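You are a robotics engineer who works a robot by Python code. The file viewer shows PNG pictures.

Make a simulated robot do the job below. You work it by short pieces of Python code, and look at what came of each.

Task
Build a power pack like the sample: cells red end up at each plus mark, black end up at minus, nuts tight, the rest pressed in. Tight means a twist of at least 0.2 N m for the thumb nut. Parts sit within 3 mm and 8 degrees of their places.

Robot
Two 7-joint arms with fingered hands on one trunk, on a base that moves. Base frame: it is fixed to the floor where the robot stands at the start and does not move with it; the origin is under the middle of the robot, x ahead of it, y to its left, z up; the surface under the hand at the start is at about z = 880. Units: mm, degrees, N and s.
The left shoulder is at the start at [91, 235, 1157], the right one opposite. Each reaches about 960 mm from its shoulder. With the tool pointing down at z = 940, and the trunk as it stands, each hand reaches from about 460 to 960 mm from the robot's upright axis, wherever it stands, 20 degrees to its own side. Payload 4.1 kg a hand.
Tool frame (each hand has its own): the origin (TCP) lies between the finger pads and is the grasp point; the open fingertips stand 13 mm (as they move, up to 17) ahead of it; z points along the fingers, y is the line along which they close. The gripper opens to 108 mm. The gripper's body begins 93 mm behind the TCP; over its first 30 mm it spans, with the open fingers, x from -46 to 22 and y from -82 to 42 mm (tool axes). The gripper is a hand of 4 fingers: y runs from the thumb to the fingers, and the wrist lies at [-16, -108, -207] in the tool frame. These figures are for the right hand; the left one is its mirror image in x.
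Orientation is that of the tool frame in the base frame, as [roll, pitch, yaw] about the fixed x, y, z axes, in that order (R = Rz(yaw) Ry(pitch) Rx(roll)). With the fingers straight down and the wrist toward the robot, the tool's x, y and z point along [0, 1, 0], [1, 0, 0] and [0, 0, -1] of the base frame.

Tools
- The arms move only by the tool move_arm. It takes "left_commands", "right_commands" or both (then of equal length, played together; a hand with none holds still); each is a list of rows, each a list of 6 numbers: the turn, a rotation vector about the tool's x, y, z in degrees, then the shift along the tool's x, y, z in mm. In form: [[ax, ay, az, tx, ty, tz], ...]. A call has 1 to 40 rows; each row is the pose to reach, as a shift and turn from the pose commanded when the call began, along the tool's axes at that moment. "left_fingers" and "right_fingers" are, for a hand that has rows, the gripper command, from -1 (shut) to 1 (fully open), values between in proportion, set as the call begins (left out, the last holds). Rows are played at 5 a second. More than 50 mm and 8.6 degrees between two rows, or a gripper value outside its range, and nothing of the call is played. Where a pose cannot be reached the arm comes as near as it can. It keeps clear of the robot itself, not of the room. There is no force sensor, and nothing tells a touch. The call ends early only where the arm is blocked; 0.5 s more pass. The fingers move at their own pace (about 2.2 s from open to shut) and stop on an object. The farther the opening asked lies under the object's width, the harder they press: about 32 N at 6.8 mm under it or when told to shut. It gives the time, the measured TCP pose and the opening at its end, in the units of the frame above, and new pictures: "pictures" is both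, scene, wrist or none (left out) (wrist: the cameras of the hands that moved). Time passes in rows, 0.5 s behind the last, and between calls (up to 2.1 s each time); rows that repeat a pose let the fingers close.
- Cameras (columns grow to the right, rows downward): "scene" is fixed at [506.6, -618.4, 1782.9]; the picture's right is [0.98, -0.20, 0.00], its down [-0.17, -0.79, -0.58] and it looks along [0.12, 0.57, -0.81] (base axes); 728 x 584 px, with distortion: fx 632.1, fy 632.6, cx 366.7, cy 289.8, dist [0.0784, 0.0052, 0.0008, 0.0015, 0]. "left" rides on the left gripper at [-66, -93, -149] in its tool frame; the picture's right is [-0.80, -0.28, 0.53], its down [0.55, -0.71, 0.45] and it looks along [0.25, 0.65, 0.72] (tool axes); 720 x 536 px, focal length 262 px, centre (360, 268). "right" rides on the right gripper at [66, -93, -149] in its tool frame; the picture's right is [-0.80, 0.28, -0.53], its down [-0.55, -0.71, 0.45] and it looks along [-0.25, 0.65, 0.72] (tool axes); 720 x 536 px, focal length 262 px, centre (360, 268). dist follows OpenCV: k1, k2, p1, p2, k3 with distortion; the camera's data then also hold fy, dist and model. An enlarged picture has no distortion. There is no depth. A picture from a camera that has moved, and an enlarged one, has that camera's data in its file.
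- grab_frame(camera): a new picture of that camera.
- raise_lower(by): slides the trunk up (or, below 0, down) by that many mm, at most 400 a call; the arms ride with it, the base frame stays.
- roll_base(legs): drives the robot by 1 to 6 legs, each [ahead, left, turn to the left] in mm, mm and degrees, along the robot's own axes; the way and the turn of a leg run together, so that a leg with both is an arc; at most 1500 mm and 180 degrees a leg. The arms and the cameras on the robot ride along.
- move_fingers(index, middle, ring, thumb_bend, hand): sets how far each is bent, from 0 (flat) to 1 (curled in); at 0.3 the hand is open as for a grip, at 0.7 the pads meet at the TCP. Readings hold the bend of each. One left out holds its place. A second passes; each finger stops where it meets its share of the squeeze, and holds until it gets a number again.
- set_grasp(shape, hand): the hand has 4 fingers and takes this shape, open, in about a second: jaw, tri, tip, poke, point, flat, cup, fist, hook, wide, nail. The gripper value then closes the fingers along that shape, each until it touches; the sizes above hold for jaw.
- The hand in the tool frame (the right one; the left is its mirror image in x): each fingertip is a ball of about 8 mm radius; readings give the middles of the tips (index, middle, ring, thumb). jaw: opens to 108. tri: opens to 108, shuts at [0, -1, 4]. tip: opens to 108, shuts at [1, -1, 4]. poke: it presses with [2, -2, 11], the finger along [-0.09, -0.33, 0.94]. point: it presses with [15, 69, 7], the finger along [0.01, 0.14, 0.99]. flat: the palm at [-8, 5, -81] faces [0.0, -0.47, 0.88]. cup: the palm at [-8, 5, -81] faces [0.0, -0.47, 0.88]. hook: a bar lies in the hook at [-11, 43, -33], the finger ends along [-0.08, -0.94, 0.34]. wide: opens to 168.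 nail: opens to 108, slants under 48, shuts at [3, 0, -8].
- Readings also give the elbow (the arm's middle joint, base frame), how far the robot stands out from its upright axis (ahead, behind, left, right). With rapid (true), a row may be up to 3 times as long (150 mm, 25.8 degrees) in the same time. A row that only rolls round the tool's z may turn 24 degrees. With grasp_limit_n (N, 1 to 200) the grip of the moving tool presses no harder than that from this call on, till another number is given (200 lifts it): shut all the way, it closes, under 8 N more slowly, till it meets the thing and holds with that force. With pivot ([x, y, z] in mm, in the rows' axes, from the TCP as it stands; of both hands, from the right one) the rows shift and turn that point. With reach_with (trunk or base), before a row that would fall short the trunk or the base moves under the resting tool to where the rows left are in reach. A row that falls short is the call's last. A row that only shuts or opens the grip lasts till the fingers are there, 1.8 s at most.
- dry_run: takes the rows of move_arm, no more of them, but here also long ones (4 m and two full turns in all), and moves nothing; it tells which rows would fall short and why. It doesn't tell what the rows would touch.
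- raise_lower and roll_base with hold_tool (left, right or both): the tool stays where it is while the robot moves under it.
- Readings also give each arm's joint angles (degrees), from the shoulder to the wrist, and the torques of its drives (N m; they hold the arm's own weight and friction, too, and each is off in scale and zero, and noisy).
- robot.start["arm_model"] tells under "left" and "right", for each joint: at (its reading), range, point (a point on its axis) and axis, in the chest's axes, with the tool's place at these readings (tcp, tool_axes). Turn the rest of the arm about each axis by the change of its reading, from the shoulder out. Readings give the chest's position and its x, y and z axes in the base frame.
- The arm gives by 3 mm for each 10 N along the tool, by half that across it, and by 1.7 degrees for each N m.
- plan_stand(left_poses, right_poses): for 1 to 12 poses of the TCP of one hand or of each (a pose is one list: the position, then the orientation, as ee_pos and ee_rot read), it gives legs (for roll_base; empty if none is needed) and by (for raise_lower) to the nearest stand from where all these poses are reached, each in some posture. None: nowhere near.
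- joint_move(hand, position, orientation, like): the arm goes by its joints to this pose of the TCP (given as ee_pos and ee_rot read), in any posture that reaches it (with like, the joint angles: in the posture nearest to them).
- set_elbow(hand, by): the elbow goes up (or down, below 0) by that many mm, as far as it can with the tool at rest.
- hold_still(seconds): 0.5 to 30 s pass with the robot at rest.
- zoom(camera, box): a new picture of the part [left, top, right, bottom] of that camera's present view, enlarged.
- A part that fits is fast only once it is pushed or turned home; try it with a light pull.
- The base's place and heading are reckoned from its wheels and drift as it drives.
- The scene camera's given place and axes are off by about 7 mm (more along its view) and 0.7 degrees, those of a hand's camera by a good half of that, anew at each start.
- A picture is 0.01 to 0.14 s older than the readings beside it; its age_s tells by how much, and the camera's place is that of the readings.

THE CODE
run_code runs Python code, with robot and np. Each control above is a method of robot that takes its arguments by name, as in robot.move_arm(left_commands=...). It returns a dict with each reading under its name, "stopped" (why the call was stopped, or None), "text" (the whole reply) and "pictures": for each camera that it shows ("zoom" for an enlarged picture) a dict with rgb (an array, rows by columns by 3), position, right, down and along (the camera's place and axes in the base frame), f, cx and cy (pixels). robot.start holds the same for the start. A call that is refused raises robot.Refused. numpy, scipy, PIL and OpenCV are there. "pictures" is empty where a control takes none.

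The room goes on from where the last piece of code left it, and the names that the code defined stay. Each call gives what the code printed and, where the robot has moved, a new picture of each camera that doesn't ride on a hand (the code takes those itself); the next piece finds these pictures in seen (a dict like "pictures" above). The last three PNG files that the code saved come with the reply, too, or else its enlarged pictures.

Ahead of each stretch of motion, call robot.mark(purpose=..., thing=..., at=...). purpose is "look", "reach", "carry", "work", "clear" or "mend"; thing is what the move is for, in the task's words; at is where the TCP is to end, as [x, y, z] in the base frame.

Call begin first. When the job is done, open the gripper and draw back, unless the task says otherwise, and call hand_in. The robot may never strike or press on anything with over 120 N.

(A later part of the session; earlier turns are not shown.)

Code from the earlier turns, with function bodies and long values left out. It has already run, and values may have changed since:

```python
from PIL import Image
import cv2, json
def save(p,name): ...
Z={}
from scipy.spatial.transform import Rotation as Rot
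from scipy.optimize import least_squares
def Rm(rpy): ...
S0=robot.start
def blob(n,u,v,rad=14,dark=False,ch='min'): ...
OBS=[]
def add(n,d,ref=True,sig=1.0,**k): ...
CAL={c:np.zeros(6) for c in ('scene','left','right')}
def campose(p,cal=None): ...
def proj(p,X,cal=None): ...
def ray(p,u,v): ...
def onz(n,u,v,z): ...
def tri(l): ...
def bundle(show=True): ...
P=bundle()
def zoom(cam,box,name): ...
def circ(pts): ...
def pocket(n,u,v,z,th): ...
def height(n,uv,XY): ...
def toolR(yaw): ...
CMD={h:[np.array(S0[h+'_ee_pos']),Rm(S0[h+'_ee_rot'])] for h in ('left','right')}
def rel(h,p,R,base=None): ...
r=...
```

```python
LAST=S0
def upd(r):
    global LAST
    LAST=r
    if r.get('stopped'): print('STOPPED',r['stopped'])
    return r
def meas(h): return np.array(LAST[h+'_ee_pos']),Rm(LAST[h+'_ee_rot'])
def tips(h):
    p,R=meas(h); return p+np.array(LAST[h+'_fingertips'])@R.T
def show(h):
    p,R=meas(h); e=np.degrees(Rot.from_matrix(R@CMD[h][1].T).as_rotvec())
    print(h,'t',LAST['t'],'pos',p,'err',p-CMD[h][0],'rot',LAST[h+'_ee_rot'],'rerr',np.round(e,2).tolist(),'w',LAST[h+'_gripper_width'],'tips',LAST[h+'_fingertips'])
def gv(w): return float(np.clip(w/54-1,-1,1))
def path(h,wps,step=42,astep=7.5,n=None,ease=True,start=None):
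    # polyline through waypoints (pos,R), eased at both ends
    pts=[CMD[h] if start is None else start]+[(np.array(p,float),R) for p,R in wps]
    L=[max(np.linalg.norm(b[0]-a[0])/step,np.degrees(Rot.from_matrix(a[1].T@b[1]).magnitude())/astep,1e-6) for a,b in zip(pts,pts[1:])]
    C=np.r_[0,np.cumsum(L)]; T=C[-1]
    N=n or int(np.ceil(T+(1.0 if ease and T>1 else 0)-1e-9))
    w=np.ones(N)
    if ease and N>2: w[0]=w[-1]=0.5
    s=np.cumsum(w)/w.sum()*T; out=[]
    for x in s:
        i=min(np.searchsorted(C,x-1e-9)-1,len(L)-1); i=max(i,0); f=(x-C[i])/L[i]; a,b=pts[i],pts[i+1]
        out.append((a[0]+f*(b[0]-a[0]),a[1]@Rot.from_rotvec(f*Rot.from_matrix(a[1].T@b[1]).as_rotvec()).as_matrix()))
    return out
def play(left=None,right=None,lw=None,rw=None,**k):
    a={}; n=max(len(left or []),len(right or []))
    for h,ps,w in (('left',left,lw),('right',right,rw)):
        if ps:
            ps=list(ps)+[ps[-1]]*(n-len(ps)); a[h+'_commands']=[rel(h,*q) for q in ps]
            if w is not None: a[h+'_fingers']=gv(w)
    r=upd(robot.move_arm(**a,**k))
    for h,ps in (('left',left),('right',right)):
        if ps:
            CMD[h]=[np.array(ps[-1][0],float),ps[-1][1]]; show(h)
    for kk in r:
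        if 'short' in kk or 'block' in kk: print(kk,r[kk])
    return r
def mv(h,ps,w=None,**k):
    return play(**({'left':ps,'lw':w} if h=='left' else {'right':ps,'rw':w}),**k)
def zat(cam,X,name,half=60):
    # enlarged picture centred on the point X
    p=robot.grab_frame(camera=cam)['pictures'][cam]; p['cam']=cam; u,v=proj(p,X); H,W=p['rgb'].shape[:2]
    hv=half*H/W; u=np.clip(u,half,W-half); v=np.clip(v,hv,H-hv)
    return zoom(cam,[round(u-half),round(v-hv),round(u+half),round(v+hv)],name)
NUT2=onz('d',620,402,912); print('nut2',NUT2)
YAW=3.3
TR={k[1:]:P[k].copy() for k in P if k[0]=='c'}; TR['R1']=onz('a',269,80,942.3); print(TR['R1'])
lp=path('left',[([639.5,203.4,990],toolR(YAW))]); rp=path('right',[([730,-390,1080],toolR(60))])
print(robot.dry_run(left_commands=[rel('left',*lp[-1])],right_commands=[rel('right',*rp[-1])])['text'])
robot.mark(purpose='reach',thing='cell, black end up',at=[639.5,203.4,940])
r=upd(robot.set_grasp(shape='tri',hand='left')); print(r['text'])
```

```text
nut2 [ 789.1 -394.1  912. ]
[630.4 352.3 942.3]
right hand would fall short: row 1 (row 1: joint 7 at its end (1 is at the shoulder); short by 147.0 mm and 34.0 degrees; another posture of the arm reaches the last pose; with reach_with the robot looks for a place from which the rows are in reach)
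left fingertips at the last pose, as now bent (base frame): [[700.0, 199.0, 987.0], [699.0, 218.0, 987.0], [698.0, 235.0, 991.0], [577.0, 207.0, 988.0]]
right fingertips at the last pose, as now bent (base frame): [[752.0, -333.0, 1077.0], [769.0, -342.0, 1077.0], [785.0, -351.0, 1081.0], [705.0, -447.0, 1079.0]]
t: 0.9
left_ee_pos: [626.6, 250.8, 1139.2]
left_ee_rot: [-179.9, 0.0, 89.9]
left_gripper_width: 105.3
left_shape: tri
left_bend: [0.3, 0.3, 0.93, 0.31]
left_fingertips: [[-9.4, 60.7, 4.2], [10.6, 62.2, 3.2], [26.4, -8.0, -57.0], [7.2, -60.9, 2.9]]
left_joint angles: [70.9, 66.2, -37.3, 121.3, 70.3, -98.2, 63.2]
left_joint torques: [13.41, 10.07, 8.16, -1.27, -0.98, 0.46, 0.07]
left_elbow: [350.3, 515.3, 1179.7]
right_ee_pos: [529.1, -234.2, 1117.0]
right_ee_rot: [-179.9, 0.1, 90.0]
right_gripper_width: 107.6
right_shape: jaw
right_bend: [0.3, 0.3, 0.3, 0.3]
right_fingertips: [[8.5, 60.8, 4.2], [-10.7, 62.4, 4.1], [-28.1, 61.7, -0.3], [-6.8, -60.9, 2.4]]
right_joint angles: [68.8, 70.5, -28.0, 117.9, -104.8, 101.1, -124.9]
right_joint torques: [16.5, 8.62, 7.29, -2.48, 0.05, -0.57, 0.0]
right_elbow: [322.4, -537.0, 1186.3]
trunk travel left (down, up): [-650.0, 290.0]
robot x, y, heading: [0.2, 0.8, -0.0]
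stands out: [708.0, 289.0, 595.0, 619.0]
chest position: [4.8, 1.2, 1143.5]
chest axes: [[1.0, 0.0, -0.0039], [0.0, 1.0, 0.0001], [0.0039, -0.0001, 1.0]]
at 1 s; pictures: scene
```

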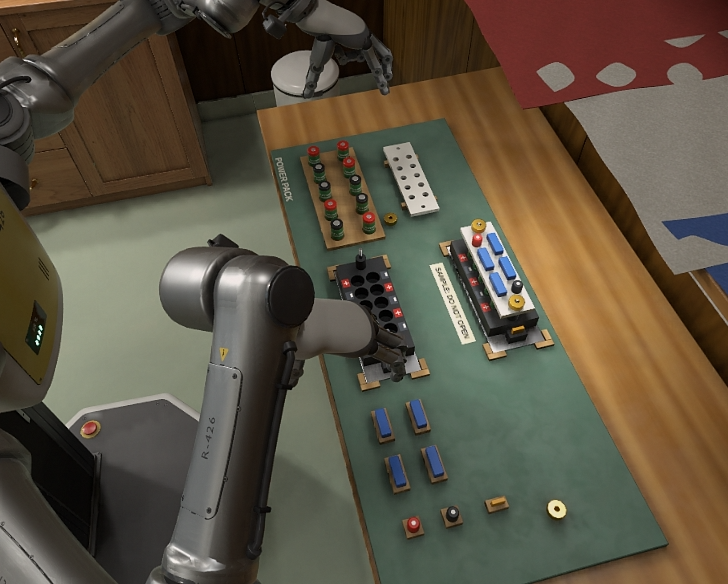

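```python
AM=S0['arm_model']
def fk(h,q,chest=None):
    m=AM[h]; T=np.eye(4); pts=[]
    for i in range(7):
        a=np.array(m['axis'][i]); p=np.array(m['point'][i]); pts.append(T[:3,:3]@p+T[:3,3])
        R=Rot.from_rotvec(a/np.linalg.norm(a)*np.radians(q[i]-m['at'][i])).as_matrix(); M=np.eye(4); M[:3,:3]=R; M[:3,3]=p-R@p; T=T@M
    c=np.array(LAST['chest position']); A=np.array(LAST['chest axes']).T
    return c+A@(T[:3,:3]@m['tcp']+T[:3,3]), A@T[:3,:3]@np.array(m['tool_axes']).T,[c+A@p for p in pts]
def ik(h,p,R,q0,w=0.02):
    rg=np.array(AM[h]['range'])
    def f(q):
        a,b,_=fk(h,q); return np.r_[a-p,Rot.from_matrix(b@R.T).as_rotvec()*300,w*(q-q0)]
    s=least_squares(f,np.clip(q0,rg[:,0]+1,rg[:,1]-1),bounds=(rg[:,0],rg[:,1])); return s.x,np.linalg.norm(s.fun[:6])
for h,X in (('right',[618,-110,972]),('left',[609,55,972]),('right',[789,-394,908])):
    for sg in (1,-1):
        q=np.array(LAST[h+'_joint angles'])
        for yaw in range(0,sg*181,sg*20):
            q,e=ik(h,np.array(X,float),toolR(yaw),q)
            if yaw%40==0 or e>1: print(h,yaw,q,round(e,1))
            if e>3: break
for pos,yaw in (([730,-390,1080],30),([680,-380,1060],30),([640,-360,1050],30),([700,-390,1050],20),([640,-380,1050],45)):
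    print(pos,yaw,robot.dry_run(right_commands=[rel('right',pos,toolR(yaw))])['text'].split('\n')[0])
```

```text
right 0 [  66.8   47.6  -44.5  107.5 -128.6   94.3 -119.1] 0.0
right 40 [  60.3   51.3  -39.6  100.2 -108.8   74.5 -166.6] 0.0
right 60 [  88.9   62.7  -84.9  103.3  -90.    42.6 -172. ] 52.9
right 0 [  66.8   47.6  -44.5  107.5 -128.6   94.3 -119.1] 0.0
right -40 [  77.3   40.7  -55.6  100.1 -129.6  115.   -79.9] 0.0
right -80 [  94.    36.1  -80.7   81.5 -103.3  115.   -40.9] 0.0
right -120 [ 99.1  31.1 -94.8  63.  -77.5 115.  -13.1] 0.0
right -160 [ 96.   31.2 -97.1  52.  -57.6 114.4  17.4] 0.0
left 0 [  67.3   39.6  -58.4  123.1   44.4 -101.6   84.5] 0.0
left 40 [  82.9   35.9  -72.9  116.1   61.1 -115.   130.2] 0.0
left 80 [  96.8   30.6  -84.2  100.9   90.7 -115.   167.3] 0.0
left 120 [ 125.9   12.3 -130.7   76.8  146.1  -88.1  172. ] 0.0
left 140 [ 124.5    6.7 -142.2   63.3  164.   -93.7  172. ] 24.0
left 0 [  67.3   39.6  -58.4  123.1   44.4 -101.6   84.5] 0.0
left -40 [ 64.1  47.3 -53.2 121.7  58.8 -75.9  43. ] 0.0
left -80 [ 64.6  45.9 -46.2 109.6  88.7 -72.5  -8.9] 0.0
left -120 [ 69.2  37.1 -42.6  91.  108.2 -92.3 -52.8] 0.0
left -160 [  76.4   27.8  -45.6   75.3  113.5 -115.   -88. ] 0.0
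right 0 [  56.6   56.   -35.9   60.7 -116.7   63.1 -170.4] 0.0
right 20 [  76.4   67.9  -84.1   69.5  -90.    38.1 -172. ] 60.0
right 0 [  56.6   56.   -35.9   60.7 -116.7   63.1 -170.4] 0.0
right -40 [  62.1   52.   -40.2   64.6 -140.1   81.8 -122.6] 0.0
right -80 [  70.5   41.4  -42.    47.8 -151.4  101.   -93.1] 0.0
right -120 [  83.9   27.3  -32.6    7.  -164.   103.4  -71.1] 18.8
[730, -390, 1080] 30 right hand would fall short: row 1 (row 1: joint 7 at its end (1 is at the shoulder); short by 93.0 mm and 11.0 degrees; another posture of the arm reaches the last pose; with reach_with the robot looks for a place from which the rows are in reach)
[680, -380, 1060] 30 right hand would fall short: row 1 (row 1: joint 7 at its end (1 is at the shoulder); short by 66.0 mm and 9.0 degrees; another posture of the arm reaches the last pose; with reach_with the robot looks for a place from which the rows are in reach)
[640, -360, 1050] 30 right hand would fall short: row 1 (row 1: joint 7 at its end (1 is at the shoulder); short by 44.0 mm and 7.0 degrees; another posture of the arm reaches the last pose; with reach_with the robot looks for a place from which the rows are in reach)
[700, -390, 1050] 20 right hand would fall short: row 1 (row 1: joint 7 at its end (1 is at the shoulder); short by 49.0 mm and 4.0 degrees; another posture of the arm reaches the last pose; with reach_with the robot looks for a place from which the rows are in reach)
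[640, -380, 1050] 45 right hand would fall short: row 1 (row 1: joint 7 at its end (1 is at the shoulder); short by 85.0 mm and 19.0 degrees; another posture of the arm reaches the last pose; with reach_with the robot looks for a place from which the rows are in reach)
at 1 s; pictures: scene
```

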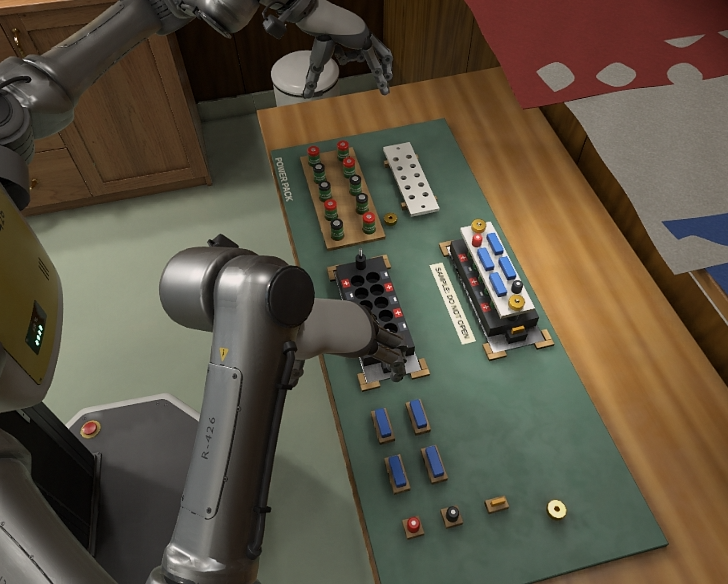

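```python
print(robot.dry_run(right_commands=[rel('right',[545,-330,1050],toolR(15))])['text'].split('\n')[0])
robot.mark(purpose='reach',thing='cell, black end up',at=[639.5,203.4,940])
lp=path('left',[([639.5,203.4,968],toolR(YAW))]); rp=path('right',[([545,-330,1050],toolR(15))],n=len(lp))
play(lp,rp,lw=44)
print(LAST['chest position'],LAST['left_joint angles'],LAST['left_bend'])
print(tips('left'))
zat('left',[639.5,203.4,945],'l6'); zat('scene',[639.5,203.4,955],'s4'); 
p=robot.grab_frame(camera='right')['pictures']['right']; save(p,'r.png')
```

```text
every row is in reach
left t 3.4 pos [638.4 203.1 971.6] err [-1.1 -0.3  3.6] rot [179.9, 0.0, 93.3] rerr [0.01, -0.1, -0.0] w 44.0 tips [[-9.5, 28.8, 4.2], [9.9, 29.3, 4.1], [27.0, -8.2, -58.8], [1.7, -30.1, 2.8]]
right t 3.4 pos [ 543.6 -331.5 1050.5] err [-1.4 -1.5  0.5] rot [-179.9, -0.1, 104.6] rerr [0.07, 0.12, -0.4] w 107.6 tips [[8.5, 60.8, 4.2], [-10.7, 62.4, 4.1], [-28.1, 61.7, -0.3], [-6.8, -60.9, 2.4]]
[4.6, -1.6, 1142.7] [57.6, 57.0, -49.0, 124.6, 47.4, -92.4, 73.3] [0.54, 0.54, 0.95, 0.53]
[[ 667.7  195.3  967.5]
 [ 667.1  214.7  967.6]
 [ 628.6  229.6 1030.4]
 [ 608.3  203.1  968.7]]
at 3 s; pictures: scene, l6.png, s4.png, r.png
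```

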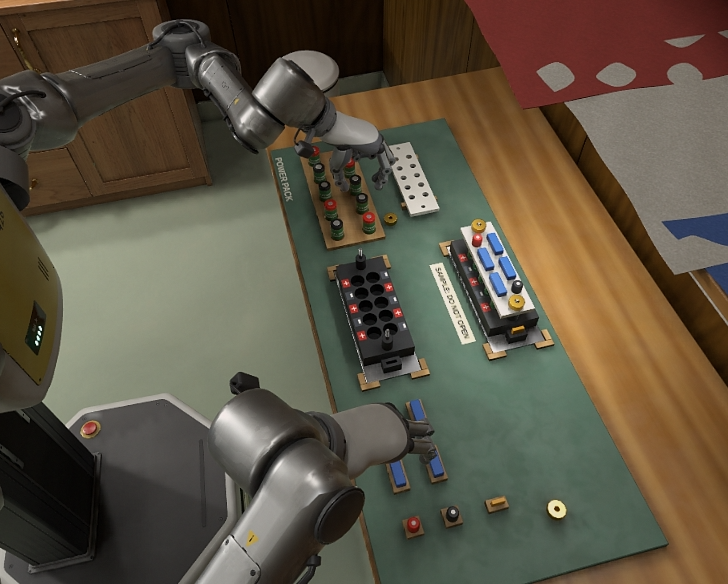

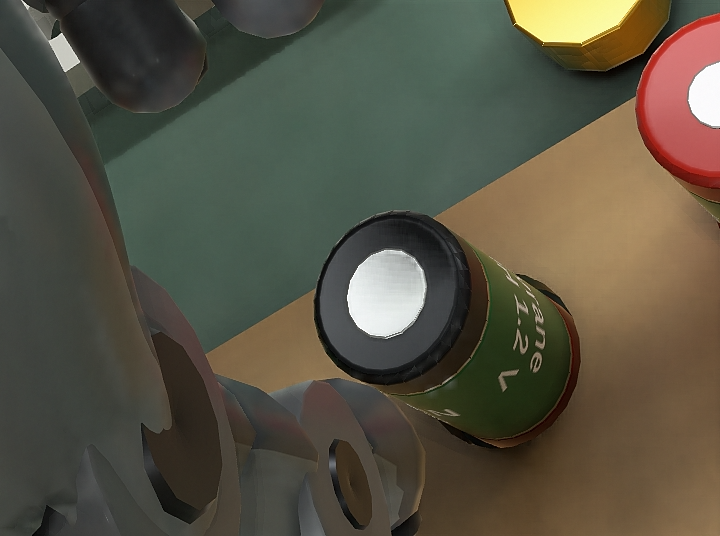

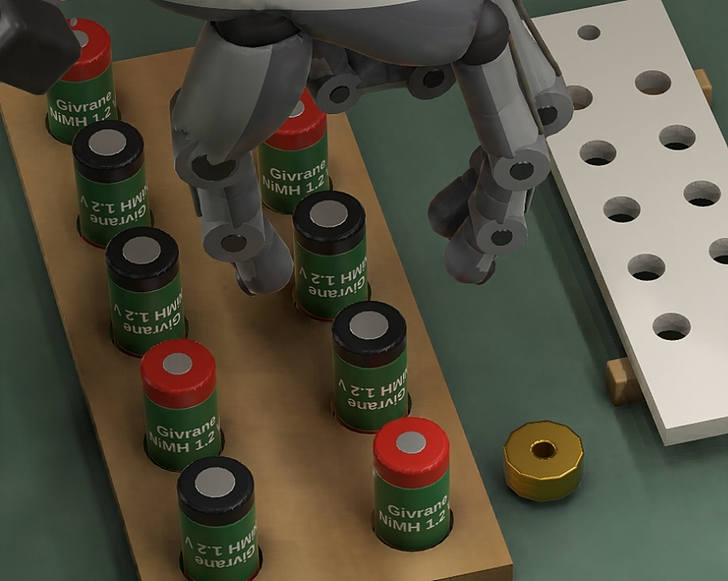

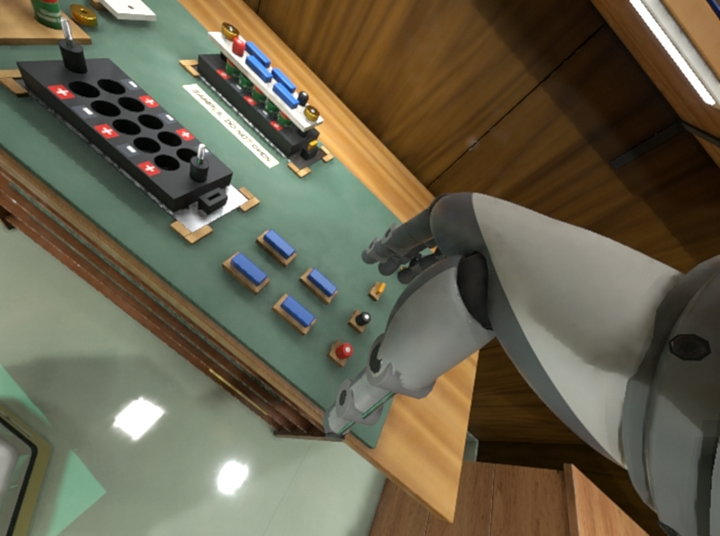

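```python
r=robot.grab_frame(camera='left'); print(r['text']); print({a:b for a,b in r['pictures']['left'].items() if a!='rgb'}); print(Z['l6']['position'])
save(r['pictures']['left'],'l.png')
zoom('right',[30,30,240,190],'r7'); zoom('right',[215,215,415,375],'r8')
```

```text
taken
{'position': array([ 548.7,  133. , 1120.7]), 'right': array([-0.2, -0.8, -0.5]), 'down': array([-0.7,  0.5, -0.4]), 'along': array([ 0.6,  0.3, -0.7]), 'f': 261.7, 'cx': 360.0, 'cy': 268.0, 'age_s': 0.049}
[ 548.7  133.  1120.7]
at 3 s; pictures: l.png, r7.png, r8.png
```

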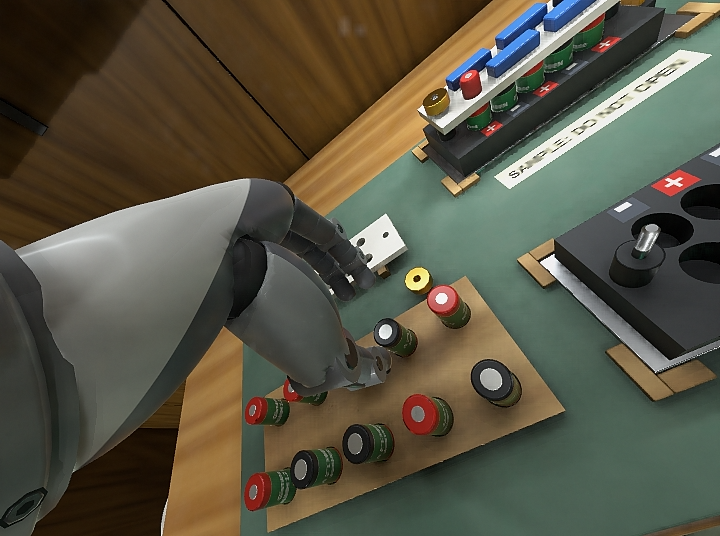

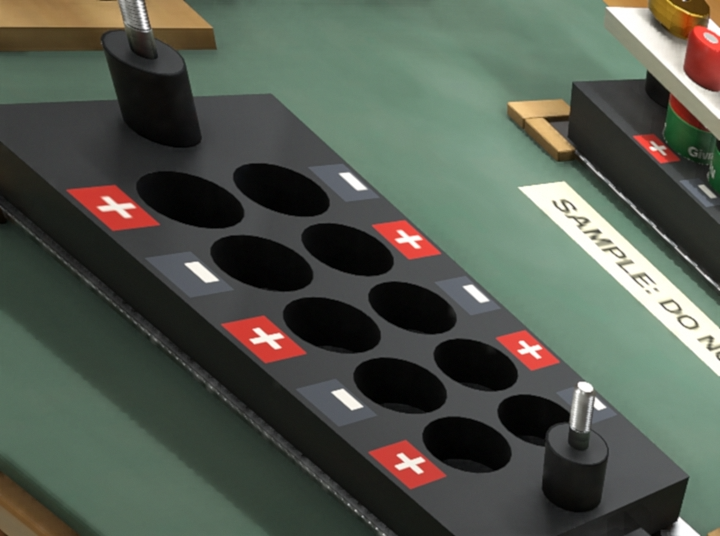

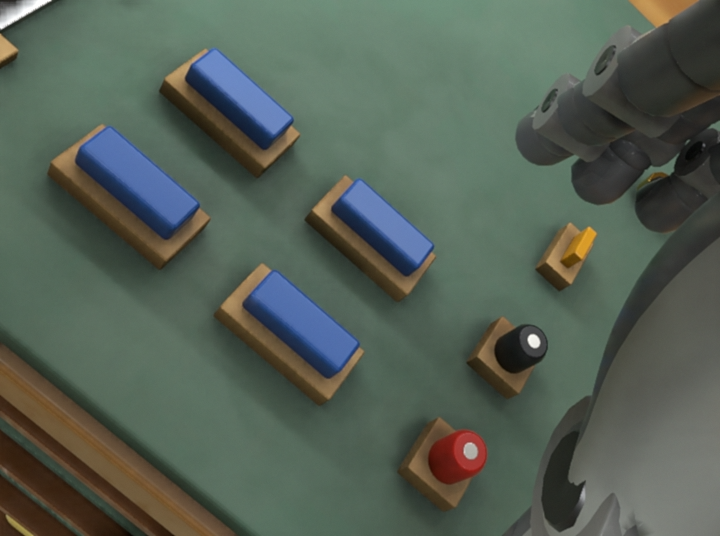

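```python
import os
MOUNT={}
for h in ('left','right'):
    p=S0['pictures'][h]; Rt=Rm(S0[h+'_ee_rot']); Rc=np.array([p['right'],p['down'],p['along']]).T
    MOUNT[h]=(Rt.T@(p['position']-np.array(S0[h+'_ee_pos'])),Rt.T@Rc); print(h,MOUNT[h][0],np.round(MOUNT[h][1].T,4).tolist())
def tcp_of(p):
    t,M=MOUNT[p['cam']]; Rc=np.array([p['right'],p['down'],p['along']]).T; Rt=Rc@M.T
    return np.array(p['position'])-Rt@t,Rt
def now(h):
    p=robot.grab_frame(camera=h)['pictures'][h]; p['cam']=h; return tcp_of(p)
for h in ('left','right'):
    a,b=now(h); print(h,a,np.round(Rot.from_matrix(b).as_euler('xyz',degrees=True),2).tolist())
cnt=[0]
def zq(cam,X,half=60,full=None):
    p=full or robot.grab_frame(camera=cam)['pictures'][cam]; p['cam']=cam; u,v=proj(p,X); H,W=p['rgb'].shape[:2]
    if not(4<u<W-4 and 4<v<H-4): return None
    hv=half*H/W; u=np.clip(u,half,W-half); v=np.clip(v,hv,H-hv)
    q=robot.zoom(camera=cam,box=[int(round(x)) for x in (u-half,v-hv,u+half,v+hv)])['pictures']['zoom']; q['cam']=cam
    cnt[0]+=1; n='z%d'%cnt[0]; Z[n]=q; return n
def blob2(n,X,rmm):
    p=Z[n]; u,v=proj(p,X); o,Rc=campose(p); sc=p['f']/((X-o)@Rc[:,2]); g=p['rgb'].astype(np.float32).min(2); H,W=g.shape
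    rad=int(rmm*sc*1.6)
    if not(rad*.6<u<W-rad*.6 and rad*.6<v<H-rad*.6): return None
    x0,y0=max(int(u)-rad,0),max(int(v)-rad,0); w=g[y0:int(v)+rad,x0:int(u)+rad]
    k=int(1.5*sc)+1; c=np.percentile(g[int(v)-k:int(v)+k+1,int(u)-k:int(u)+k+1],85); bg=np.percentile(w,25)
    if c-bg<45: return None
    nn,lab,st,ce=cv2.connectedComponentsWithStats((w>(c+bg)/2).astype(np.uint8))
    best=None
    for i in range(1,nn):
        d=np.hypot(ce[i,0]+x0-u,ce[i,1]+y0-v)
        if st[i,4]>6*sc*sc and d<3.5*sc and (best is None or d<best[0]): best=(d,i)
    if best is None: return None
    i=best[1]; ys,xs=np.nonzero(lab==i)
    # centroid in the flat plane of the mark
    o,Rc=campose(p); D=np.c_[(xs+x0+.5-p['cx'])/p['f'],(ys+y0+.5-p['cy'])/p['f'],np.ones(len(xs))]@Rc.T
    t=(X[2]-o[2])/D[:,2]; Q=o+D*t[:,None]; wt=np.abs(t)**3
    Xc=(Q*wt[:,None]).sum(0)/wt.sum(); area=wt.sum()/p['f']**2/abs(X[2]-o[2])
    return proj(p,Xc),Xc,area
def survey(cam,names,addobs=True,PP=None):
    PP=PP or P; full=robot.grab_frame(camera=cam)['pictures'][cam]; pics=[]; out={}
    for nm in names:
        X=PP[nm]; n=None
        for m in pics:
            u,v=proj(Z[m],X)
            if 70<u<650 and 70<v<470: n=m
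        if n is None:
            n=zq(cam,X,full=full)
            if n is None: continue
            pics.append(n)
        b=blob2(n,X,7.5)
        if b is None: print(nm,'none'); continue
        print(cam,nm,'d',b[1]-X,'area',round(b[2])); out[nm]=b[1]
        if addobs: OBS.append((n,nm,b[0][0],b[0][1],1.0))
    return out
for k,y in (('mL3',(326,305)),('mL4',(394,333)),('mL5',(453,368))): P[k]=onz('r1',*y,927.1)
P['cR1']=TR['R1']
marks=['mL1','mL2','mL3','mL4','mL5','mR1','mR2','mR3','mR4','mR5']
_=survey('left',['cL1','cL2','cL3','cL4','cL5','cR1','cR4','cR5','mR1','mR2','sL1','sL3','sL5','sRed'])
_=survey('right',marks[:-1]+['sL1','sL3','sL5','sRed','sBlk'])
_=survey('scene',marks+['cL2','cL3','cL4','cL5','cR3','cR4','cR5','sL1','sL3','sL5','sRed','sBlk'])
Image.new('RGB',(8,8)).save('x.png')
```

```text
left [ -66.1  -92.5 -148.9] [[-0.7985, -0.2813, 0.5322], [0.5479, -0.7059, 0.449], [0.2494, 0.6501, 0.7177]]
right [  63.4  -92.5 -147. ] [[-0.7995, 0.2819, -0.5303], [-0.5472, -0.7059, 0.4497], [-0.2476, 0.6497, 0.7188]]
left [637.4 204.5 971.9] [179.95, -0.06, 93.31]
right [ 542.9 -330.8 1051.6] [-179.93, 0.11, 104.77]
left cL1 d [-1.6 -2.6 -0. ] area 61
left cL2 d [-1.6 -1.8 -0. ] area 108
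left cL3 d [-1.6 -1.1 -0. ] area 108
left cL4 d [-1.6 -0.6 -0. ] area 61
left cL5 d [-1.6 -0.1  0. ] area 107
left cR1 d [-2.5 -2.6 -0. ] area 62
left cR4 d [-2.2 -0.6 -0. ] area 101
left cR5 d [-2.2 -0.1  0. ] area 57
left mR1 d [-2.  1. -0.] area 28
left mR2 d [-1.9  1.2 -0. ] area 28
left sL1 d [-2.9  1.2  0. ] area 28
left sL3 d [-2.9  1.6 -0. ] area 28
left sL5 d [-2.8  2.  -0. ] area 28
left sRed d [-3.9  1.4 -0. ] area 27
right mL1 d [ 0.7  0.1 -0. ] area 30
right mL2 d [0.8 0.2 0. ] area 31
right mL3 d [1.2 0.4 0. ] area 31
right mL4 d [ 1.3 -0.1  0. ] area 32
right mL5 d [ 1.1 -0.   0. ] area 31
right mR1 d [0.9 0.3 0. ] area 32
right mR2 d [0.9 0.1 0. ] area 31
right mR3 d [0.9 0.1 0. ] area 31
right mR4 d [0.9 0.1 0. ] area 30
right sL1 d [ 1.3  0.5 -0. ] area 29
right sL3 d [1.3 0.2 0. ] area 28
right sL5 d [1.3 0.2 0. ] area 28
right sRed d [ 1.6  0.8 -0. ] area 33
right sBlk d [1.7 0.5 0. ] area 32
scene mL1 d [ 0.1  0.2 -0. ] area 28
scene mL2 d [0.1 0.3 0. ] area 29
scene mL3 d [ 0.7  0.6 -0. ] area 28
scene mL4 d [0.8 0.1 0. ] area 29
scene mL5 d [ 0.7  0.3 -0. ] area 28
scene mR1 d [ 0.1  0.2 -0. ] area 29
scene mR2 d [ 0.1  0.1 -0. ] area 27
scene mR3 d [ 0.1  0.1 -0. ] area 29
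scene mR4 d [0.1 0.2 0. ] area 28
scene mR5 d [-0.   0.2 -0. ] area 29
scene cL2 d [ 0.  0. -0.] area 114
scene cL3 d [ 0.1  0.  -0. ] area 113
scene cL4 d [0.1 0.  0. ] area 64
scene cL5 d [ 0.1  0.  -0. ] area 113
scene cR3 d [0.1 0.  0. ] area 114
scene cR4 d [ 0.1 -0.   0. ] area 112
scene cR5 d [ 0.1  0.1 -0. ] area 64
scene sL1 d [ 0.1 -0.1  0. ] area 28
scene sL3 d [ 0.1 -0.1  0. ] area 28
scene sL5 d [ 0.2  0.  -0. ] area 28
scene sRed d [-0.1 -0.2  0. ] area 26
scene sBlk d [-0. -0. -0.] area 27
at 3 s; pictures: x.png
```

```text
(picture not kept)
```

```python
from scipy.sparse import lil_matrix
VC={}
def vkey(p): return (p['cam'],)+tuple(np.round(p['position'],1))+tuple(np.round(p['along'],3))
def campose(p,cal=None,vc=None):
    cal=CAL if cal is None else cal; vc=VC if vc is None else vc
    c=cal[p['cam']]+vc.get(vkey(p),0)
    Rc=np.array([p['right'],p['down'],p['along']]).T
    u,_,vt=np.linalg.svd(Rc); Rc=u@vt
    return np.array(p['position'])+Rc@c[:3], Rc@Rot.from_rotvec(np.radians(c[3:])).as_matrix()
def proj(p,X,cal=None,vc=None):
    o,Rc=campose(p,cal,vc); q=(np.asarray(X,float)-o)@Rc
    return np.stack([p['f']*q[...,0]/q[...,2]+p['cx']-.5,p['f']*q[...,1]/q[...,2]+p['cy']-.5],-1)
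def bundle(show=True,sv=(0.6,0.06)):
    names=sorted({o[1] for o in OBS}); names=[n for n in names if len({vkey(Z[o[0]]) for o in OBS if o[1]==n})>1]
    X0=np.array([tri([(o[0],o[2],o[3]) for o in OBS if o[1]==n]) for n in names]); ix={n:i for i,n in enumerate(names)}
    ob=[o for o in OBS if o[1] in ix]; cams=['scene','left','right']
    views=sorted({vkey(Z[o[0]]) for o in ob if Z[o[0]]['cam']!='scene'}); nv=len(views); m=18+6*nv
    pri=np.r_[[5,5,8,.5,.5,.5],[2.5,2.5,3,.3,.3,.3]*2,([sv[0]]*3+[sv[1]]*3)*nv]
    pics=sorted({o[0] for o in ob}); grp={n:(np.array([ix[o[1]] for o in ob if o[0]==n]),np.array([o[2:5] for o in ob if o[0]==n])) for n in pics}
    def f(x):
        cal={c:x[6*i:6*i+6] for i,c in enumerate(cams)}; vc={v:x[18+6*i:24+6*i] for i,v in enumerate(views)}; X=x[m:].reshape(-1,3); r=[x[:m]/pri]
        for n in pics:
            i,a=grp[n]; r.append(((proj(Z[n],X[i],cal,vc)-a[:,:2])/a[:,2:]).ravel())
        return np.concatenate(r)
    x0=np.r_[np.concatenate([CAL[c] for c in cams]),np.concatenate([VC.get(v,np.zeros(6)) for v in views]),X0.ravel()]
    s=least_squares(f,x0,loss='soft_l1',f_scale=2,max_nfev=12)
    for i,c in enumerate(cams): CAL[c]=s.x[6*i:6*i+6]; print(c,np.round(CAL[c],2).tolist())
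    for i,v in enumerate(views): VC[v]=s.x[18+6*i:24+6*i]; print([x if isinstance(x,str) else float(x) for x in v[:4]],np.round(VC[v],2).tolist())
    P={n:s.x[m+3*i:m+3+3*i] for n,i in ix.items()}
    print('rms',np.sqrt(np.mean(s.fun[m:]**2)))
    if show: print({n:np.round(P[n],1).tolist() for n in names})
    return P
P.update(bundle())
def draw(n,pts,name,r=8):
    im=Z[n]['rgb'].copy(); p=Z[n]; o,Rc=campose(p)
    for X in pts:
        X=np.asarray(X,float); d=(X-o)/np.linalg.norm(X-o); e1=np.cross(d,[0,0,1.]); e1/=np.linalg.norm(e1); e2=np.cross(d,e1)
        a=np.linspace(0,2*np.pi,40); uv=proj(p,X+r*(np.outer(np.cos(a),e1)+np.outer(np.sin(a),e2)))
        cv2.polylines(im,[np.round(uv*16).astype(np.int32)],True,(0,255,255),1,cv2.LINE_AA,4)
    Image.fromarray(im).save(name)
def tipsnow(h):
    p,R=now(h); return p+np.array(LAST[h+'_fingertips'])@R.T
T=tipsnow('left')
n=zq('left',T[0]*.7+T[3]*.3,70); draw(n,T[[0,1,3]],'a.png'); draw('s4',T[[0,1,3]],'b.png')
```

```text
scene [-9.31, -3.44, 0.6, 0.45, -0.98, -0.01]
left [0.09, 0.75, 3.34, -0.18, -0.52, -0.11]
right [3.04, -0.39, -0.15, -0.23, 0.15, 0.16]
['left', 533.9, 184.8, 1288.2] [0.04, 0.04, -0.01, -0.12, 0.06, 0.0]
['left', 548.7, 133.0, 1120.7] [-0.18, -0.23, -0.13, 0.14, -0.09, -0.01]
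['right', 436.7, -170.6, 1264.0] [0.02, -0.02, 0.02, 0.02, 0.04, 0.01]
['right', 437.4, -292.7, 1198.6] [-0.02, -0.04, 0.02, -0.04, -0.05, -0.0]
rms 0.7040263683388128
{'cL1': [570.4, 349.2, 940.5], 'cL2': [573.4, 299.0, 941.2], 'cL3': [576.4, 249.3, 941.2], 'cL4': [579.5, 199.7, 940.8], 'cL5': [582.5, 150.2, 940.6], 'cR1': [631.6, 360.5, 934.3], 'cR2': [633.3, 302.6, 941.9], 'cR3': [636.5, 253.1, 941.4], 'cR4': [639.2, 203.6, 940.4], 'cR5': [642.4, 153.9, 939.9], 'fu': [713.8, -370.6, 916.8], 'hA': [740.5, 341.8, 919.4], 'hB': [750.9, 177.4, 917.8], 'hL1': [729.2, 312.5, 919.0], 'hL2': [730.3, 285.4, 918.9], 'hL3': [732.1, 258.7, 918.5], 'hL4': [734.0, 231.7, 918.3], 'hL5': [735.6, 205.4, 917.8], 'hR1': [756.0, 314.7, 918.8], 'hR2': [757.2, 287.1, 918.9], 'hR3': [759.0, 260.5, 918.0], 'hR4': [760.7, 233.4, 918.6], 'hR5': [762.3, 206.5, 918.5], 'k1': [587.4, -228.5, 913.2], 'k2': [641.9, -225.6, 913.7], 'k3': [591.6, -302.8, 915.1], 'k4': [645.9, -300.3, 914.8], 'mL1': [577.4, 24.0, 927.4], 'mL2': [581.4, -3.0, 927.5], 'mL3': [580.7, -29.9, 927.2], 'mL4': [584.8, -56.5, 927.0], 'mL5': [584.0, -83.6, 926.9], 'mR1': [647.4, 28.4, 927.1], 'mR2': [646.6, 1.4, 927.0], 'mR3': [650.8, -25.6, 927.4], 'mR4': [650.0, -52.7, 927.3], 'mR5': [654.1, -79.1, 926.7], 'n1': [686.3, 168.3, 912.2], 'sBlk': [839.3, -68.6, 975.9], 'sL1': [786.2, 36.7, 927.4], 'sL3': [789.4, -17.1, 927.2], 'sL5': [792.7, -70.9, 927.0], 'sRed': [806.1, 37.6, 975.7], 'stA': [609.1, 54.8, 973.4], 't1': [732.8, 54.2, 897.9], 't2': [756.7, 55.2, 897.8], 't3': [766.6, -113.6, 897.2], 't4': [743.3, -115.1, 897.2]}
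at 3 s; pictures: a.png, b.png
```

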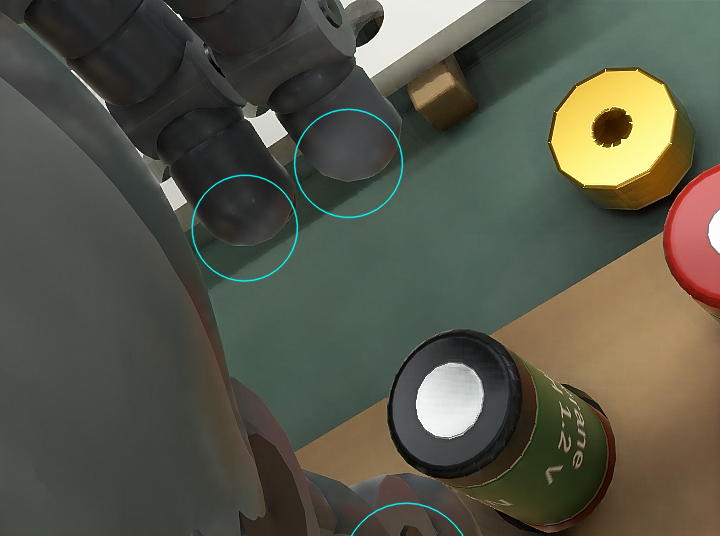

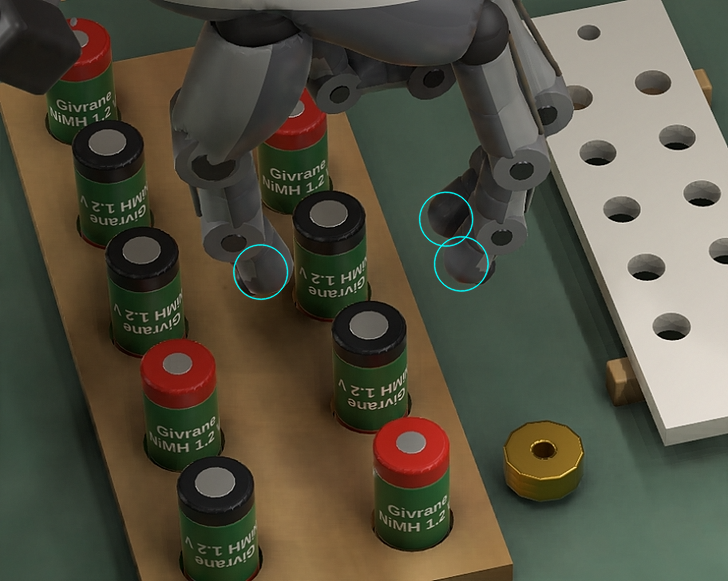

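```python
TOBS=[]   # (picture, point in base frame from the readings, u, v, sigma)
TOBS+= [(n,T[1],240,196,6),(n,T[0],347,130,6),('s4',T[3],264,267,4),('s4',T[0],470,258,4),('s4',T[1],454,212,4)]
def bundle(show=True,sv=(0.6,0.06),useT=True):
    names=sorted({o[1] for o in OBS}); names=[n for n in names if len({vkey(Z[o[0]]) for o in OBS if o[1]==n})>1]
    X0=np.array([tri([(o[0],o[2],o[3]) for o in OBS if o[1]==n]) for n in names]); ix={n:i for i,n in enumerate(names)}
    ob=[o for o in OBS if o[1] in ix]; cams=['scene','left','right']; tob=TOBS if useT else []
    views=sorted({vkey(Z[o[0]]) for o in ob if Z[o[0]]['cam']!='scene'}); nv=len(views); m=18+6*nv
    pri=np.r_[[5,5,8,.5,.5,.5],[2.5,2.5,3,.3,.3,.3]*2,([sv[0]]*3+[sv[1]]*3)*nv]
    pics=sorted({o[0] for o in ob}); grp={n:(np.array([ix[o[1]] for o in ob if o[0]==n]),np.array([o[2:5] for o in ob if o[0]==n])) for n in pics}
    def f(x):
        cal={c:x[6*i:6*i+6] for i,c in enumerate(cams)}; vc={v:x[18+6*i:24+6*i] for i,v in enumerate(views)}; X=x[m:].reshape(-1,3); r=[x[:m]/pri]
        for n in pics:
            i,a=grp[n]; r.append(((proj(Z[n],X[i],cal,vc)-a[:,:2])/a[:,2:]).ravel())
        for n,Xt,u,v,s in tob: r.append((proj(Z[n],Xt,cal,vc)-[u,v])/s)
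        return np.concatenate(r)
    x=np.r_[np.concatenate([CAL[c] for c in cams]),np.concatenate([VC.get(v,np.zeros(6)) for v in views]),X0.ravel()]
    for it in range(5):
        r=f(x); J=np.stack([(f(x+1e-4*e)-r)/1e-4 for e in np.eye(len(x))],1); w=1/np.sqrt(np.maximum(1,np.abs(r)/2))
        x=x-np.linalg.lstsq(J*w[:,None],r*w,rcond=None)[0]
    r=f(x); C=np.linalg.inv(J.T@J)
    for i,c in enumerate(cams): CAL[c]=x[6*i:6*i+6]; print(c,np.round(CAL[c],2).tolist(),np.round(np.sqrt(np.diag(C))[6*i:6*i+6],2).tolist())
    for i,v in enumerate(views): VC[v]=x[18+6*i:24+6*i]; print([x if isinstance(x,str) else float(x) for x in v[:4]],np.round(VC[v],2).tolist())
    P={n:x[m+3*i:m+3+3*i] for n,i in ix.items()}
    print('rms',np.sqrt(np.mean(r[m:]**2)),'tips',r[len(r)-2*len(tob):])
    if show: print({n:np.round(P[n],1).tolist() for n in names})
    return P
_=bundle(useT=False,show=False); print(_['cR4'],_['mL1'],_['t1'])
P.update(bundle())
draw(n,T[[0,1,3]],'a.png'); draw('s4',T[[0,1,3]],'b.png')
```

```text
scene [-9.61, -2.87, -1.03, 0.44, -0.99, 0.01] [2.98, 2.92, 3.59, 0.16, 0.17, 0.17]
left [-0.72, 0.39, 3.89, -0.43, -0.38, -0.04] [1.87, 1.9, 2.07, 0.17, 0.17, 0.17]
right [2.49, 0.04, 0.19, -0.28, 0.12, 0.11] [1.78, 1.77, 2.0, 0.17, 0.17, 0.18]
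['left', 533.9, 184.8, 1288.2] [0.18, 0.44, 0.08, -0.04, -0.02, -0.01]
['left', 548.7, 133.0, 1120.7] [-0.22, -0.42, 0.08, 0.02, 0.0, 0.01]
['right', 436.7, -170.6, 1264.0] [0.33, -0.15, 0.04, 0.02, 0.02, -0.0]
['right', 437.4, -292.7, 1198.6] [-0.19, 0.15, -0.03, -0.03, -0.01, 0.0]
rms 0.19332051338253223 tips []
[639.3 204.5 939.1] [576.9  24.3 925.6] [732.8  54.8 895.8]
scene [-8.74, -3.01, -0.75, 0.38, -1.13, 0.0] [2.94, 2.89, 3.49, 0.14, 0.15, 0.17]
left [-0.58, 3.51, 5.14, -0.56, -0.34, -0.09] [0.95, 0.93, 1.27, 0.15, 0.16, 0.15]
right [0.79, 1.01, 0.62, -0.35, 0.01, -0.01] [1.57, 1.44, 1.57, 0.16, 0.15, 0.16]
['left', 533.9, 184.8, 1288.2] [0.05, 0.43, -0.01, -0.04, -0.02, -0.02]
['left', 548.7, 133.0, 1120.7] [-0.09, -0.23, 0.22, 0.02, 0.0, 0.01]
['right', 436.7, -170.6, 1264.0] [0.28, -0.08, -0.01, 0.01, 0.01, -0.01]
['right', 437.4, -292.7, 1198.6] [-0.23, 0.14, 0.03, -0.03, -0.01, 0.0]
rms 0.20459885491145127 tips [ 0.2  0.5 -0.2  0.5  1.1 -0.2 -0.3 -0.  -0.1  0.3]
{'cL1': [567.9, 353.0, 936.4], 'cL2': [571.0, 303.0, 936.3], 'cL3': [574.2, 253.0, 936.1], 'cL4': [577.4, 202.9, 935.7], 'cL5': [580.5, 152.8, 935.7], 'cR1': [627.7, 356.1, 936.8], 'cR2': [631.0, 306.6, 936.2], 'cR3': [634.3, 256.7, 935.9], 'cR4': [637.4, 206.6, 935.8], 'cR5': [640.6, 156.5, 935.4], 'fu': [713.3, -370.6, 911.5], 'hA': [738.7, 346.3, 913.3], 'hB': [749.4, 180.7, 912.0], 'hL1': [727.3, 316.8, 913.0], 'hL2': [728.6, 289.5, 913.0], 'hL3': [730.4, 262.6, 912.7], 'hL4': [732.4, 235.4, 912.5], 'hL5': [734.0, 208.9, 912.0], 'hR1': [754.3, 319.0, 912.7], 'hR2': [755.6, 291.2, 912.9], 'hR3': [757.5, 264.5, 912.1], 'hR4': [759.2, 237.2, 912.8], 'hR5': [760.8, 210.1, 912.7], 'k1': [586.1, -228.0, 908.4], 'k2': [640.8, -224.9, 908.7], 'k3': [590.4, -302.7, 910.2], 'k4': [644.9, -300.1, 909.7], 'mL1':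 [575.1, 25.8, 922.5], 'mL2': [579.3, -0.9, 922.3], 'mL3': [578.6, -28.1, 922.1], 'mL4': [582.8, -54.8, 921.9], 'mL5': [582.1, -82.1, 921.8], 'mR1': [645.7, 30.3, 922.3], 'mR2': [644.9, 3.1, 922.2], 'mR3': [649.1, -23.8, 922.2], 'mR4': [648.3, -51.0, 922.1], 'mR5': [652.5, -77.6, 921.7], 'n1': [684.5, 171.4, 906.7], 'sBlk': [839.1, -66.3, 970.2], 'sL1': [785.2, 39.1, 922.0], 'sL3': [788.6, -15.0, 921.8], 'sL5': [792.0, -69.0, 921.6], 'sRed': [805.3, 40.1, 970.5], 'stA': [607.2, 57.0, 968.8], 't1': [731.4, 56.6, 892.2], 't2': [755.6, 57.7, 892.0], 't3': [765.8, -112.0, 891.5], 't4': [742.3, -113.5, 891.5]}
at 3 s; pictures: a.png, b.png
```

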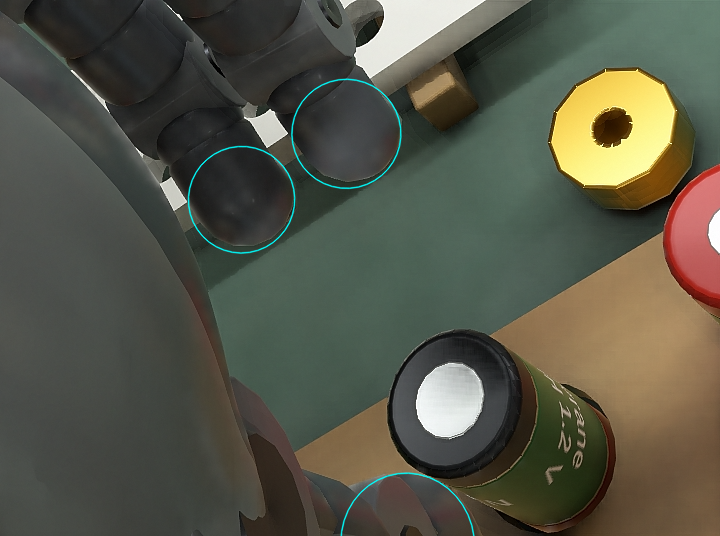

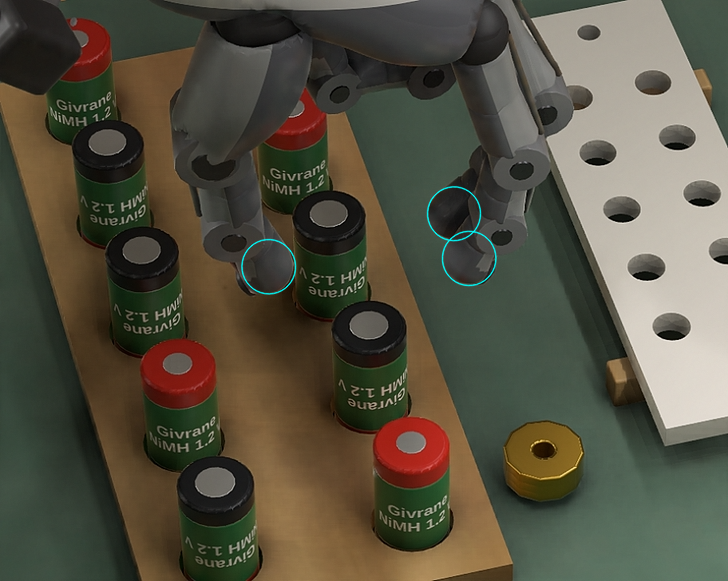

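```python
def sync(h,rot=False):
    p,R=now(h); print('sync',h,p,'was',CMD[h][0],'rerr',np.round(np.degrees(Rot.from_matrix(R@CMD[h][1].T).as_rotvec()),2).tolist()); CMD[h][0]=p
    if rot: CMD[h][1]=R
TR={k[1:]:P[k].copy() for k in P if k[0]=='c'}
# pockets again, in the new fit
HZ=922.1
PK={}
for nm,(u,v) in dict(L1=(226,200),L2=(294,236),L3=(359,270),L4=(420,302),L5=(480,333),R1=(277,164),R2=(341,199),R3=(402,232),R4=(459,264),R5=(514,294)).items():
    PK[nm]=pocket('r1',u,v,HZ,38)[0]
print({k:v.round(1).tolist() for k,v in PK.items()})
d=PK['L1']+PK['R1']-PK['L5']-PK['R5']; print('yaw',np.degrees(np.arctan2(-d[0],d[1])),np.linalg.norm(d)/8)
sync('left')
R0=toolR(YAW)
def gcell(k): return TR[k]*[1,1,0]+[0,0,TR[k][2]-2.0]-R0@np.array([0.2,0.7,0])
g=gcell('R4'); robot.mark(purpose='reach',thing='cell, black end up',at=g.tolist())
mv('left',path('left',[(g,R0)],step=20),w=36)
print(now('left')[0]); T=tipsnow('left'); print(T)
n=zq('left',g); draw(n,T[[0,1,3]],'a.png'); n=zq('scene',g); draw(n,T[[0,1,3]],'b.png')
```

```text
{'L1': [595.0, 27.2], 'L2': [596.7, 0.0], 'L3': [598.2, -27.0], 'L4': [599.9, -54.0], 'L5': [601.5, -81.0], 'R1': [622.0, 28.8], 'R2': [623.6, 1.7], 'R3': [625.3, -25.3], 'R4': [626.8, -52.3], 'R5': [628.5, -79.4]}
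yaw 3.4411724833138737 27.082031155672404
sync left [637.4 204.5 971.9] was [639.5 203.4 968. ] rerr [0.07, -0.05, 0.01]
left t 4.4 pos [637.1 205.  932.2] err [ 0.4 -1.3 -1.6] rot [179.9, 0.0, 93.3] rerr [0.01, -0.1, -0.0] w 36.5 tips [[-9.0, 24.5, 3.9], [9.4, 25.4, 4.6], [26.4, -8.0, -60.5], [1.9, -24.4, 2.6]]
[638.  203.1 929.1]
[[662.9 195.5 925.2]
 [662.8 213.9 924.5]
 [628.5 229.  989.6]
 [613.5 203.6 926.5]]
at 4 s; pictures: scene, a.png, b.png
```

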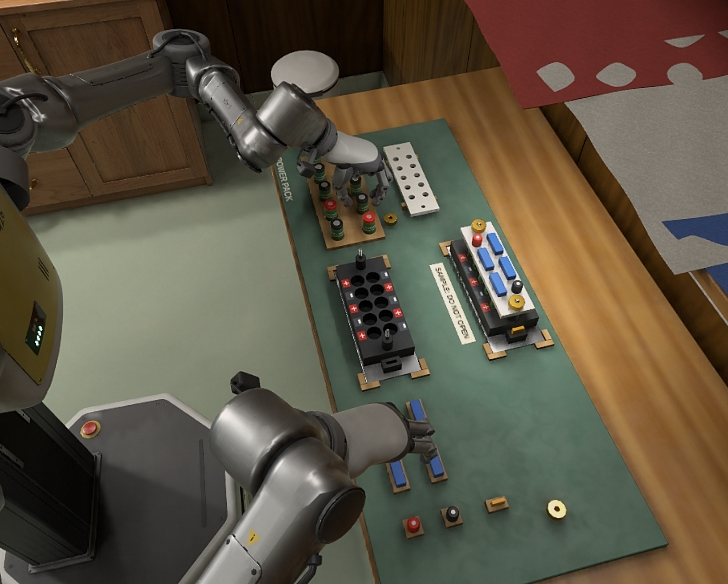

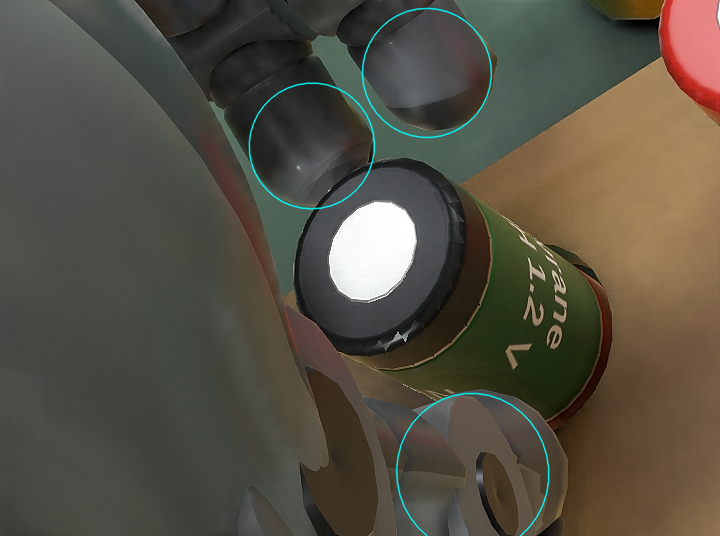

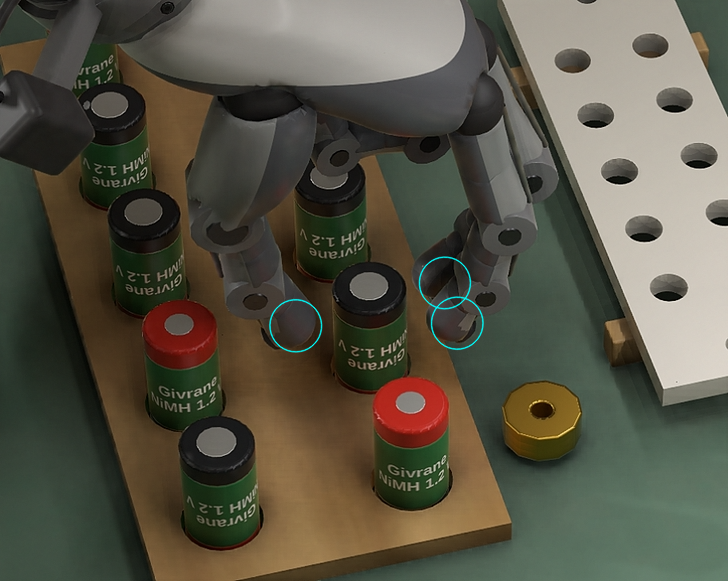

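```python
def resect(h,names,verbose=True):
    full=robot.grab_frame(camera=h)['pictures'][h]; pics=[]; ob=[]
    for nm in names:
        X=P[nm]; n=None
        for m in pics:
            u,v=proj(Z[m],X)
            if 70<u<650 and 70<v<470: n=m
        if n is None:
            n=zq(h,X,full=full)
            if n is None: continue
            pics.append(n)
        b=blob2(n,X,7.5)
        if b is None: continue
        exp=28 if nm[0]!='c' else (108 if nm[1:] in('L2','L3','L5','R3','R4') else 61)
        if abs(b[2]/exp-1)>0.25:
            if verbose: print('skip',nm,round(b[2]))
            continue
        ob.append((n,X,b[0],nm))
    k=vkey(Z[pics[0]])
    def f(x): return np.concatenate([x/[3,3,3,.2,.2,.2]]+[(proj(Z[n],X,vc={k:x})-uv)/1.0 for n,X,uv,_ in ob])
    s=least_squares(f,np.zeros(6),loss='soft_l1'); VC[k]=s.x
    p=Z[pics[0]]; o,Rc=campose(p); c=CAL[h]; t,M=MOUNT[h]
    Rt=Rc@(M@Rot.from_rotvec(np.radians(c[3:])).as_matrix()).T; pt=o-Rt@(t+M@c[:3])
    if verbose: print('resect',[o[3] for o in ob],'corr',np.round(s.x,2).tolist(),'rms',np.round(np.sqrt(np.mean(s.fun[6:]**2)),2),'tcp',pt,np.round(Rot.from_matrix(Rt).as_euler('xyz',degrees=True),2).tolist(),'given',tcp_of(p)[0])
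    return pt,Rt
resect('left',['cL1','cL2','cL3','cL4','cL5','cR1','cR4','cR5','mR1','mR2','sL1','sL3','sL5','sRed'])
for i in range(3): print(now('left')[0])
print(LAST['text'])
Image.new('RGB',(8,8)).save('x.png')
```

```text
resect ['cL1', 'cL2', 'cL3', 'cL4', 'cL5', 'cR1', 'cR4', 'cR5', 'mR1', 'mR2', 'sL1', 'sL3', 'sRed'] corr [-2.01, 1.08, -0.88, -0.02, -0.06, -0.02] rms 0.22 tcp [637.1 205.2 930.4] [179.98, -0.08, 93.28] given [638.  203.1 929.1]
[638.  203.1 929.1]
[638.  203.1 929.1]
[638.  203.1 929.1]
t: 4.4
left_ee_pos: [637.1, 205.0, 932.2]
left_ee_rot: [179.9, 0.0, 93.3]
left_gripper_width: 36.5
left_shape: tri
left_bend: [0.57, 0.57, 0.95, 0.57]
left_fingertips: [[-9.0, 24.5, 3.9], [9.4, 25.4, 4.6], [26.4, -8.0, -60.5], [1.9, -24.4, 2.6]]
left_joint angles: [54.1, 56.5, -52.0, 124.0, 42.5, -89.0, 74.1]
left_joint torques: [13.28, 10.19, 8.86, 2.68, -1.13, 0.31, 0.1]
left_elbow: [351.9, 501.8, 1057.1]
right_ee_pos: [544.8, -329.9, 1049.6]
right_ee_rot: [-179.8, -0.1, 104.6]
right_gripper_width: 107.6
right_shape: jaw
right_bend: [0.3, 0.3, 0.3, 0.3]
right_fingertips: [[8.5, 60.8, 4.2], [-10.7, 62.4, 4.1], [-28.1, 61.7, -0.3], [-6.8, -60.9, 2.4]]
right_joint angles: [43.0, 83.7, -19.0, 112.4, -96.9, 76.1, -156.1]
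right_joint torques: [14.26, 13.87, 8.52, -1.58, 0.62, -0.75, -0.02]
right_elbow: [215.8, -595.7, 1155.5]
left joints allow a turn about the tool's z of: [240.0, -100.0]
trunk travel left (down, up): [-650.0, 290.0]
robot x, y, heading: [0.2, 0.8, -0.0]
stands out: [703.0, 289.0, 573.0, 674.0]
chest position: [4.8, -1.7, 1142.5]
chest axes: [[1.0, 0.0, -0.0037], [0.0, 1.0, 0.0007], [0.0037, -0.0007, 1.0]]
at 4 s; pictures: x.png
```

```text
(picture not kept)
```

```python
CMD['left'][0]=np.array([637.1,205.2,930.4])
g=np.array([636.7,206.3,930.4])
mv('left',[(g,R0)],w=0,grasp_limit_n=12)
print(LAST['left_bend'])
n=zq('left',g); save(Z[n],'a.png'); n=zq('scene',g); save(Z[n],'b.png')
```

```text
left t 5.1 pos [638.1 206.2 929.9] err [ 1.4 -0.1 -0.5] rot [179.9, -0.1, 93.3] rerr [0.11, -0.09, -0.0] w 27.5 tips [[-9.0, 20.2, 3.7], [8.6, 19.6, 4.3], [26.4, -8.0, -60.5], [1.0, -19.7, 3.1]]
[0.61, 0.61, 0.95, 0.61]
at 5 s; pictures: scene, a.png, b.png
```

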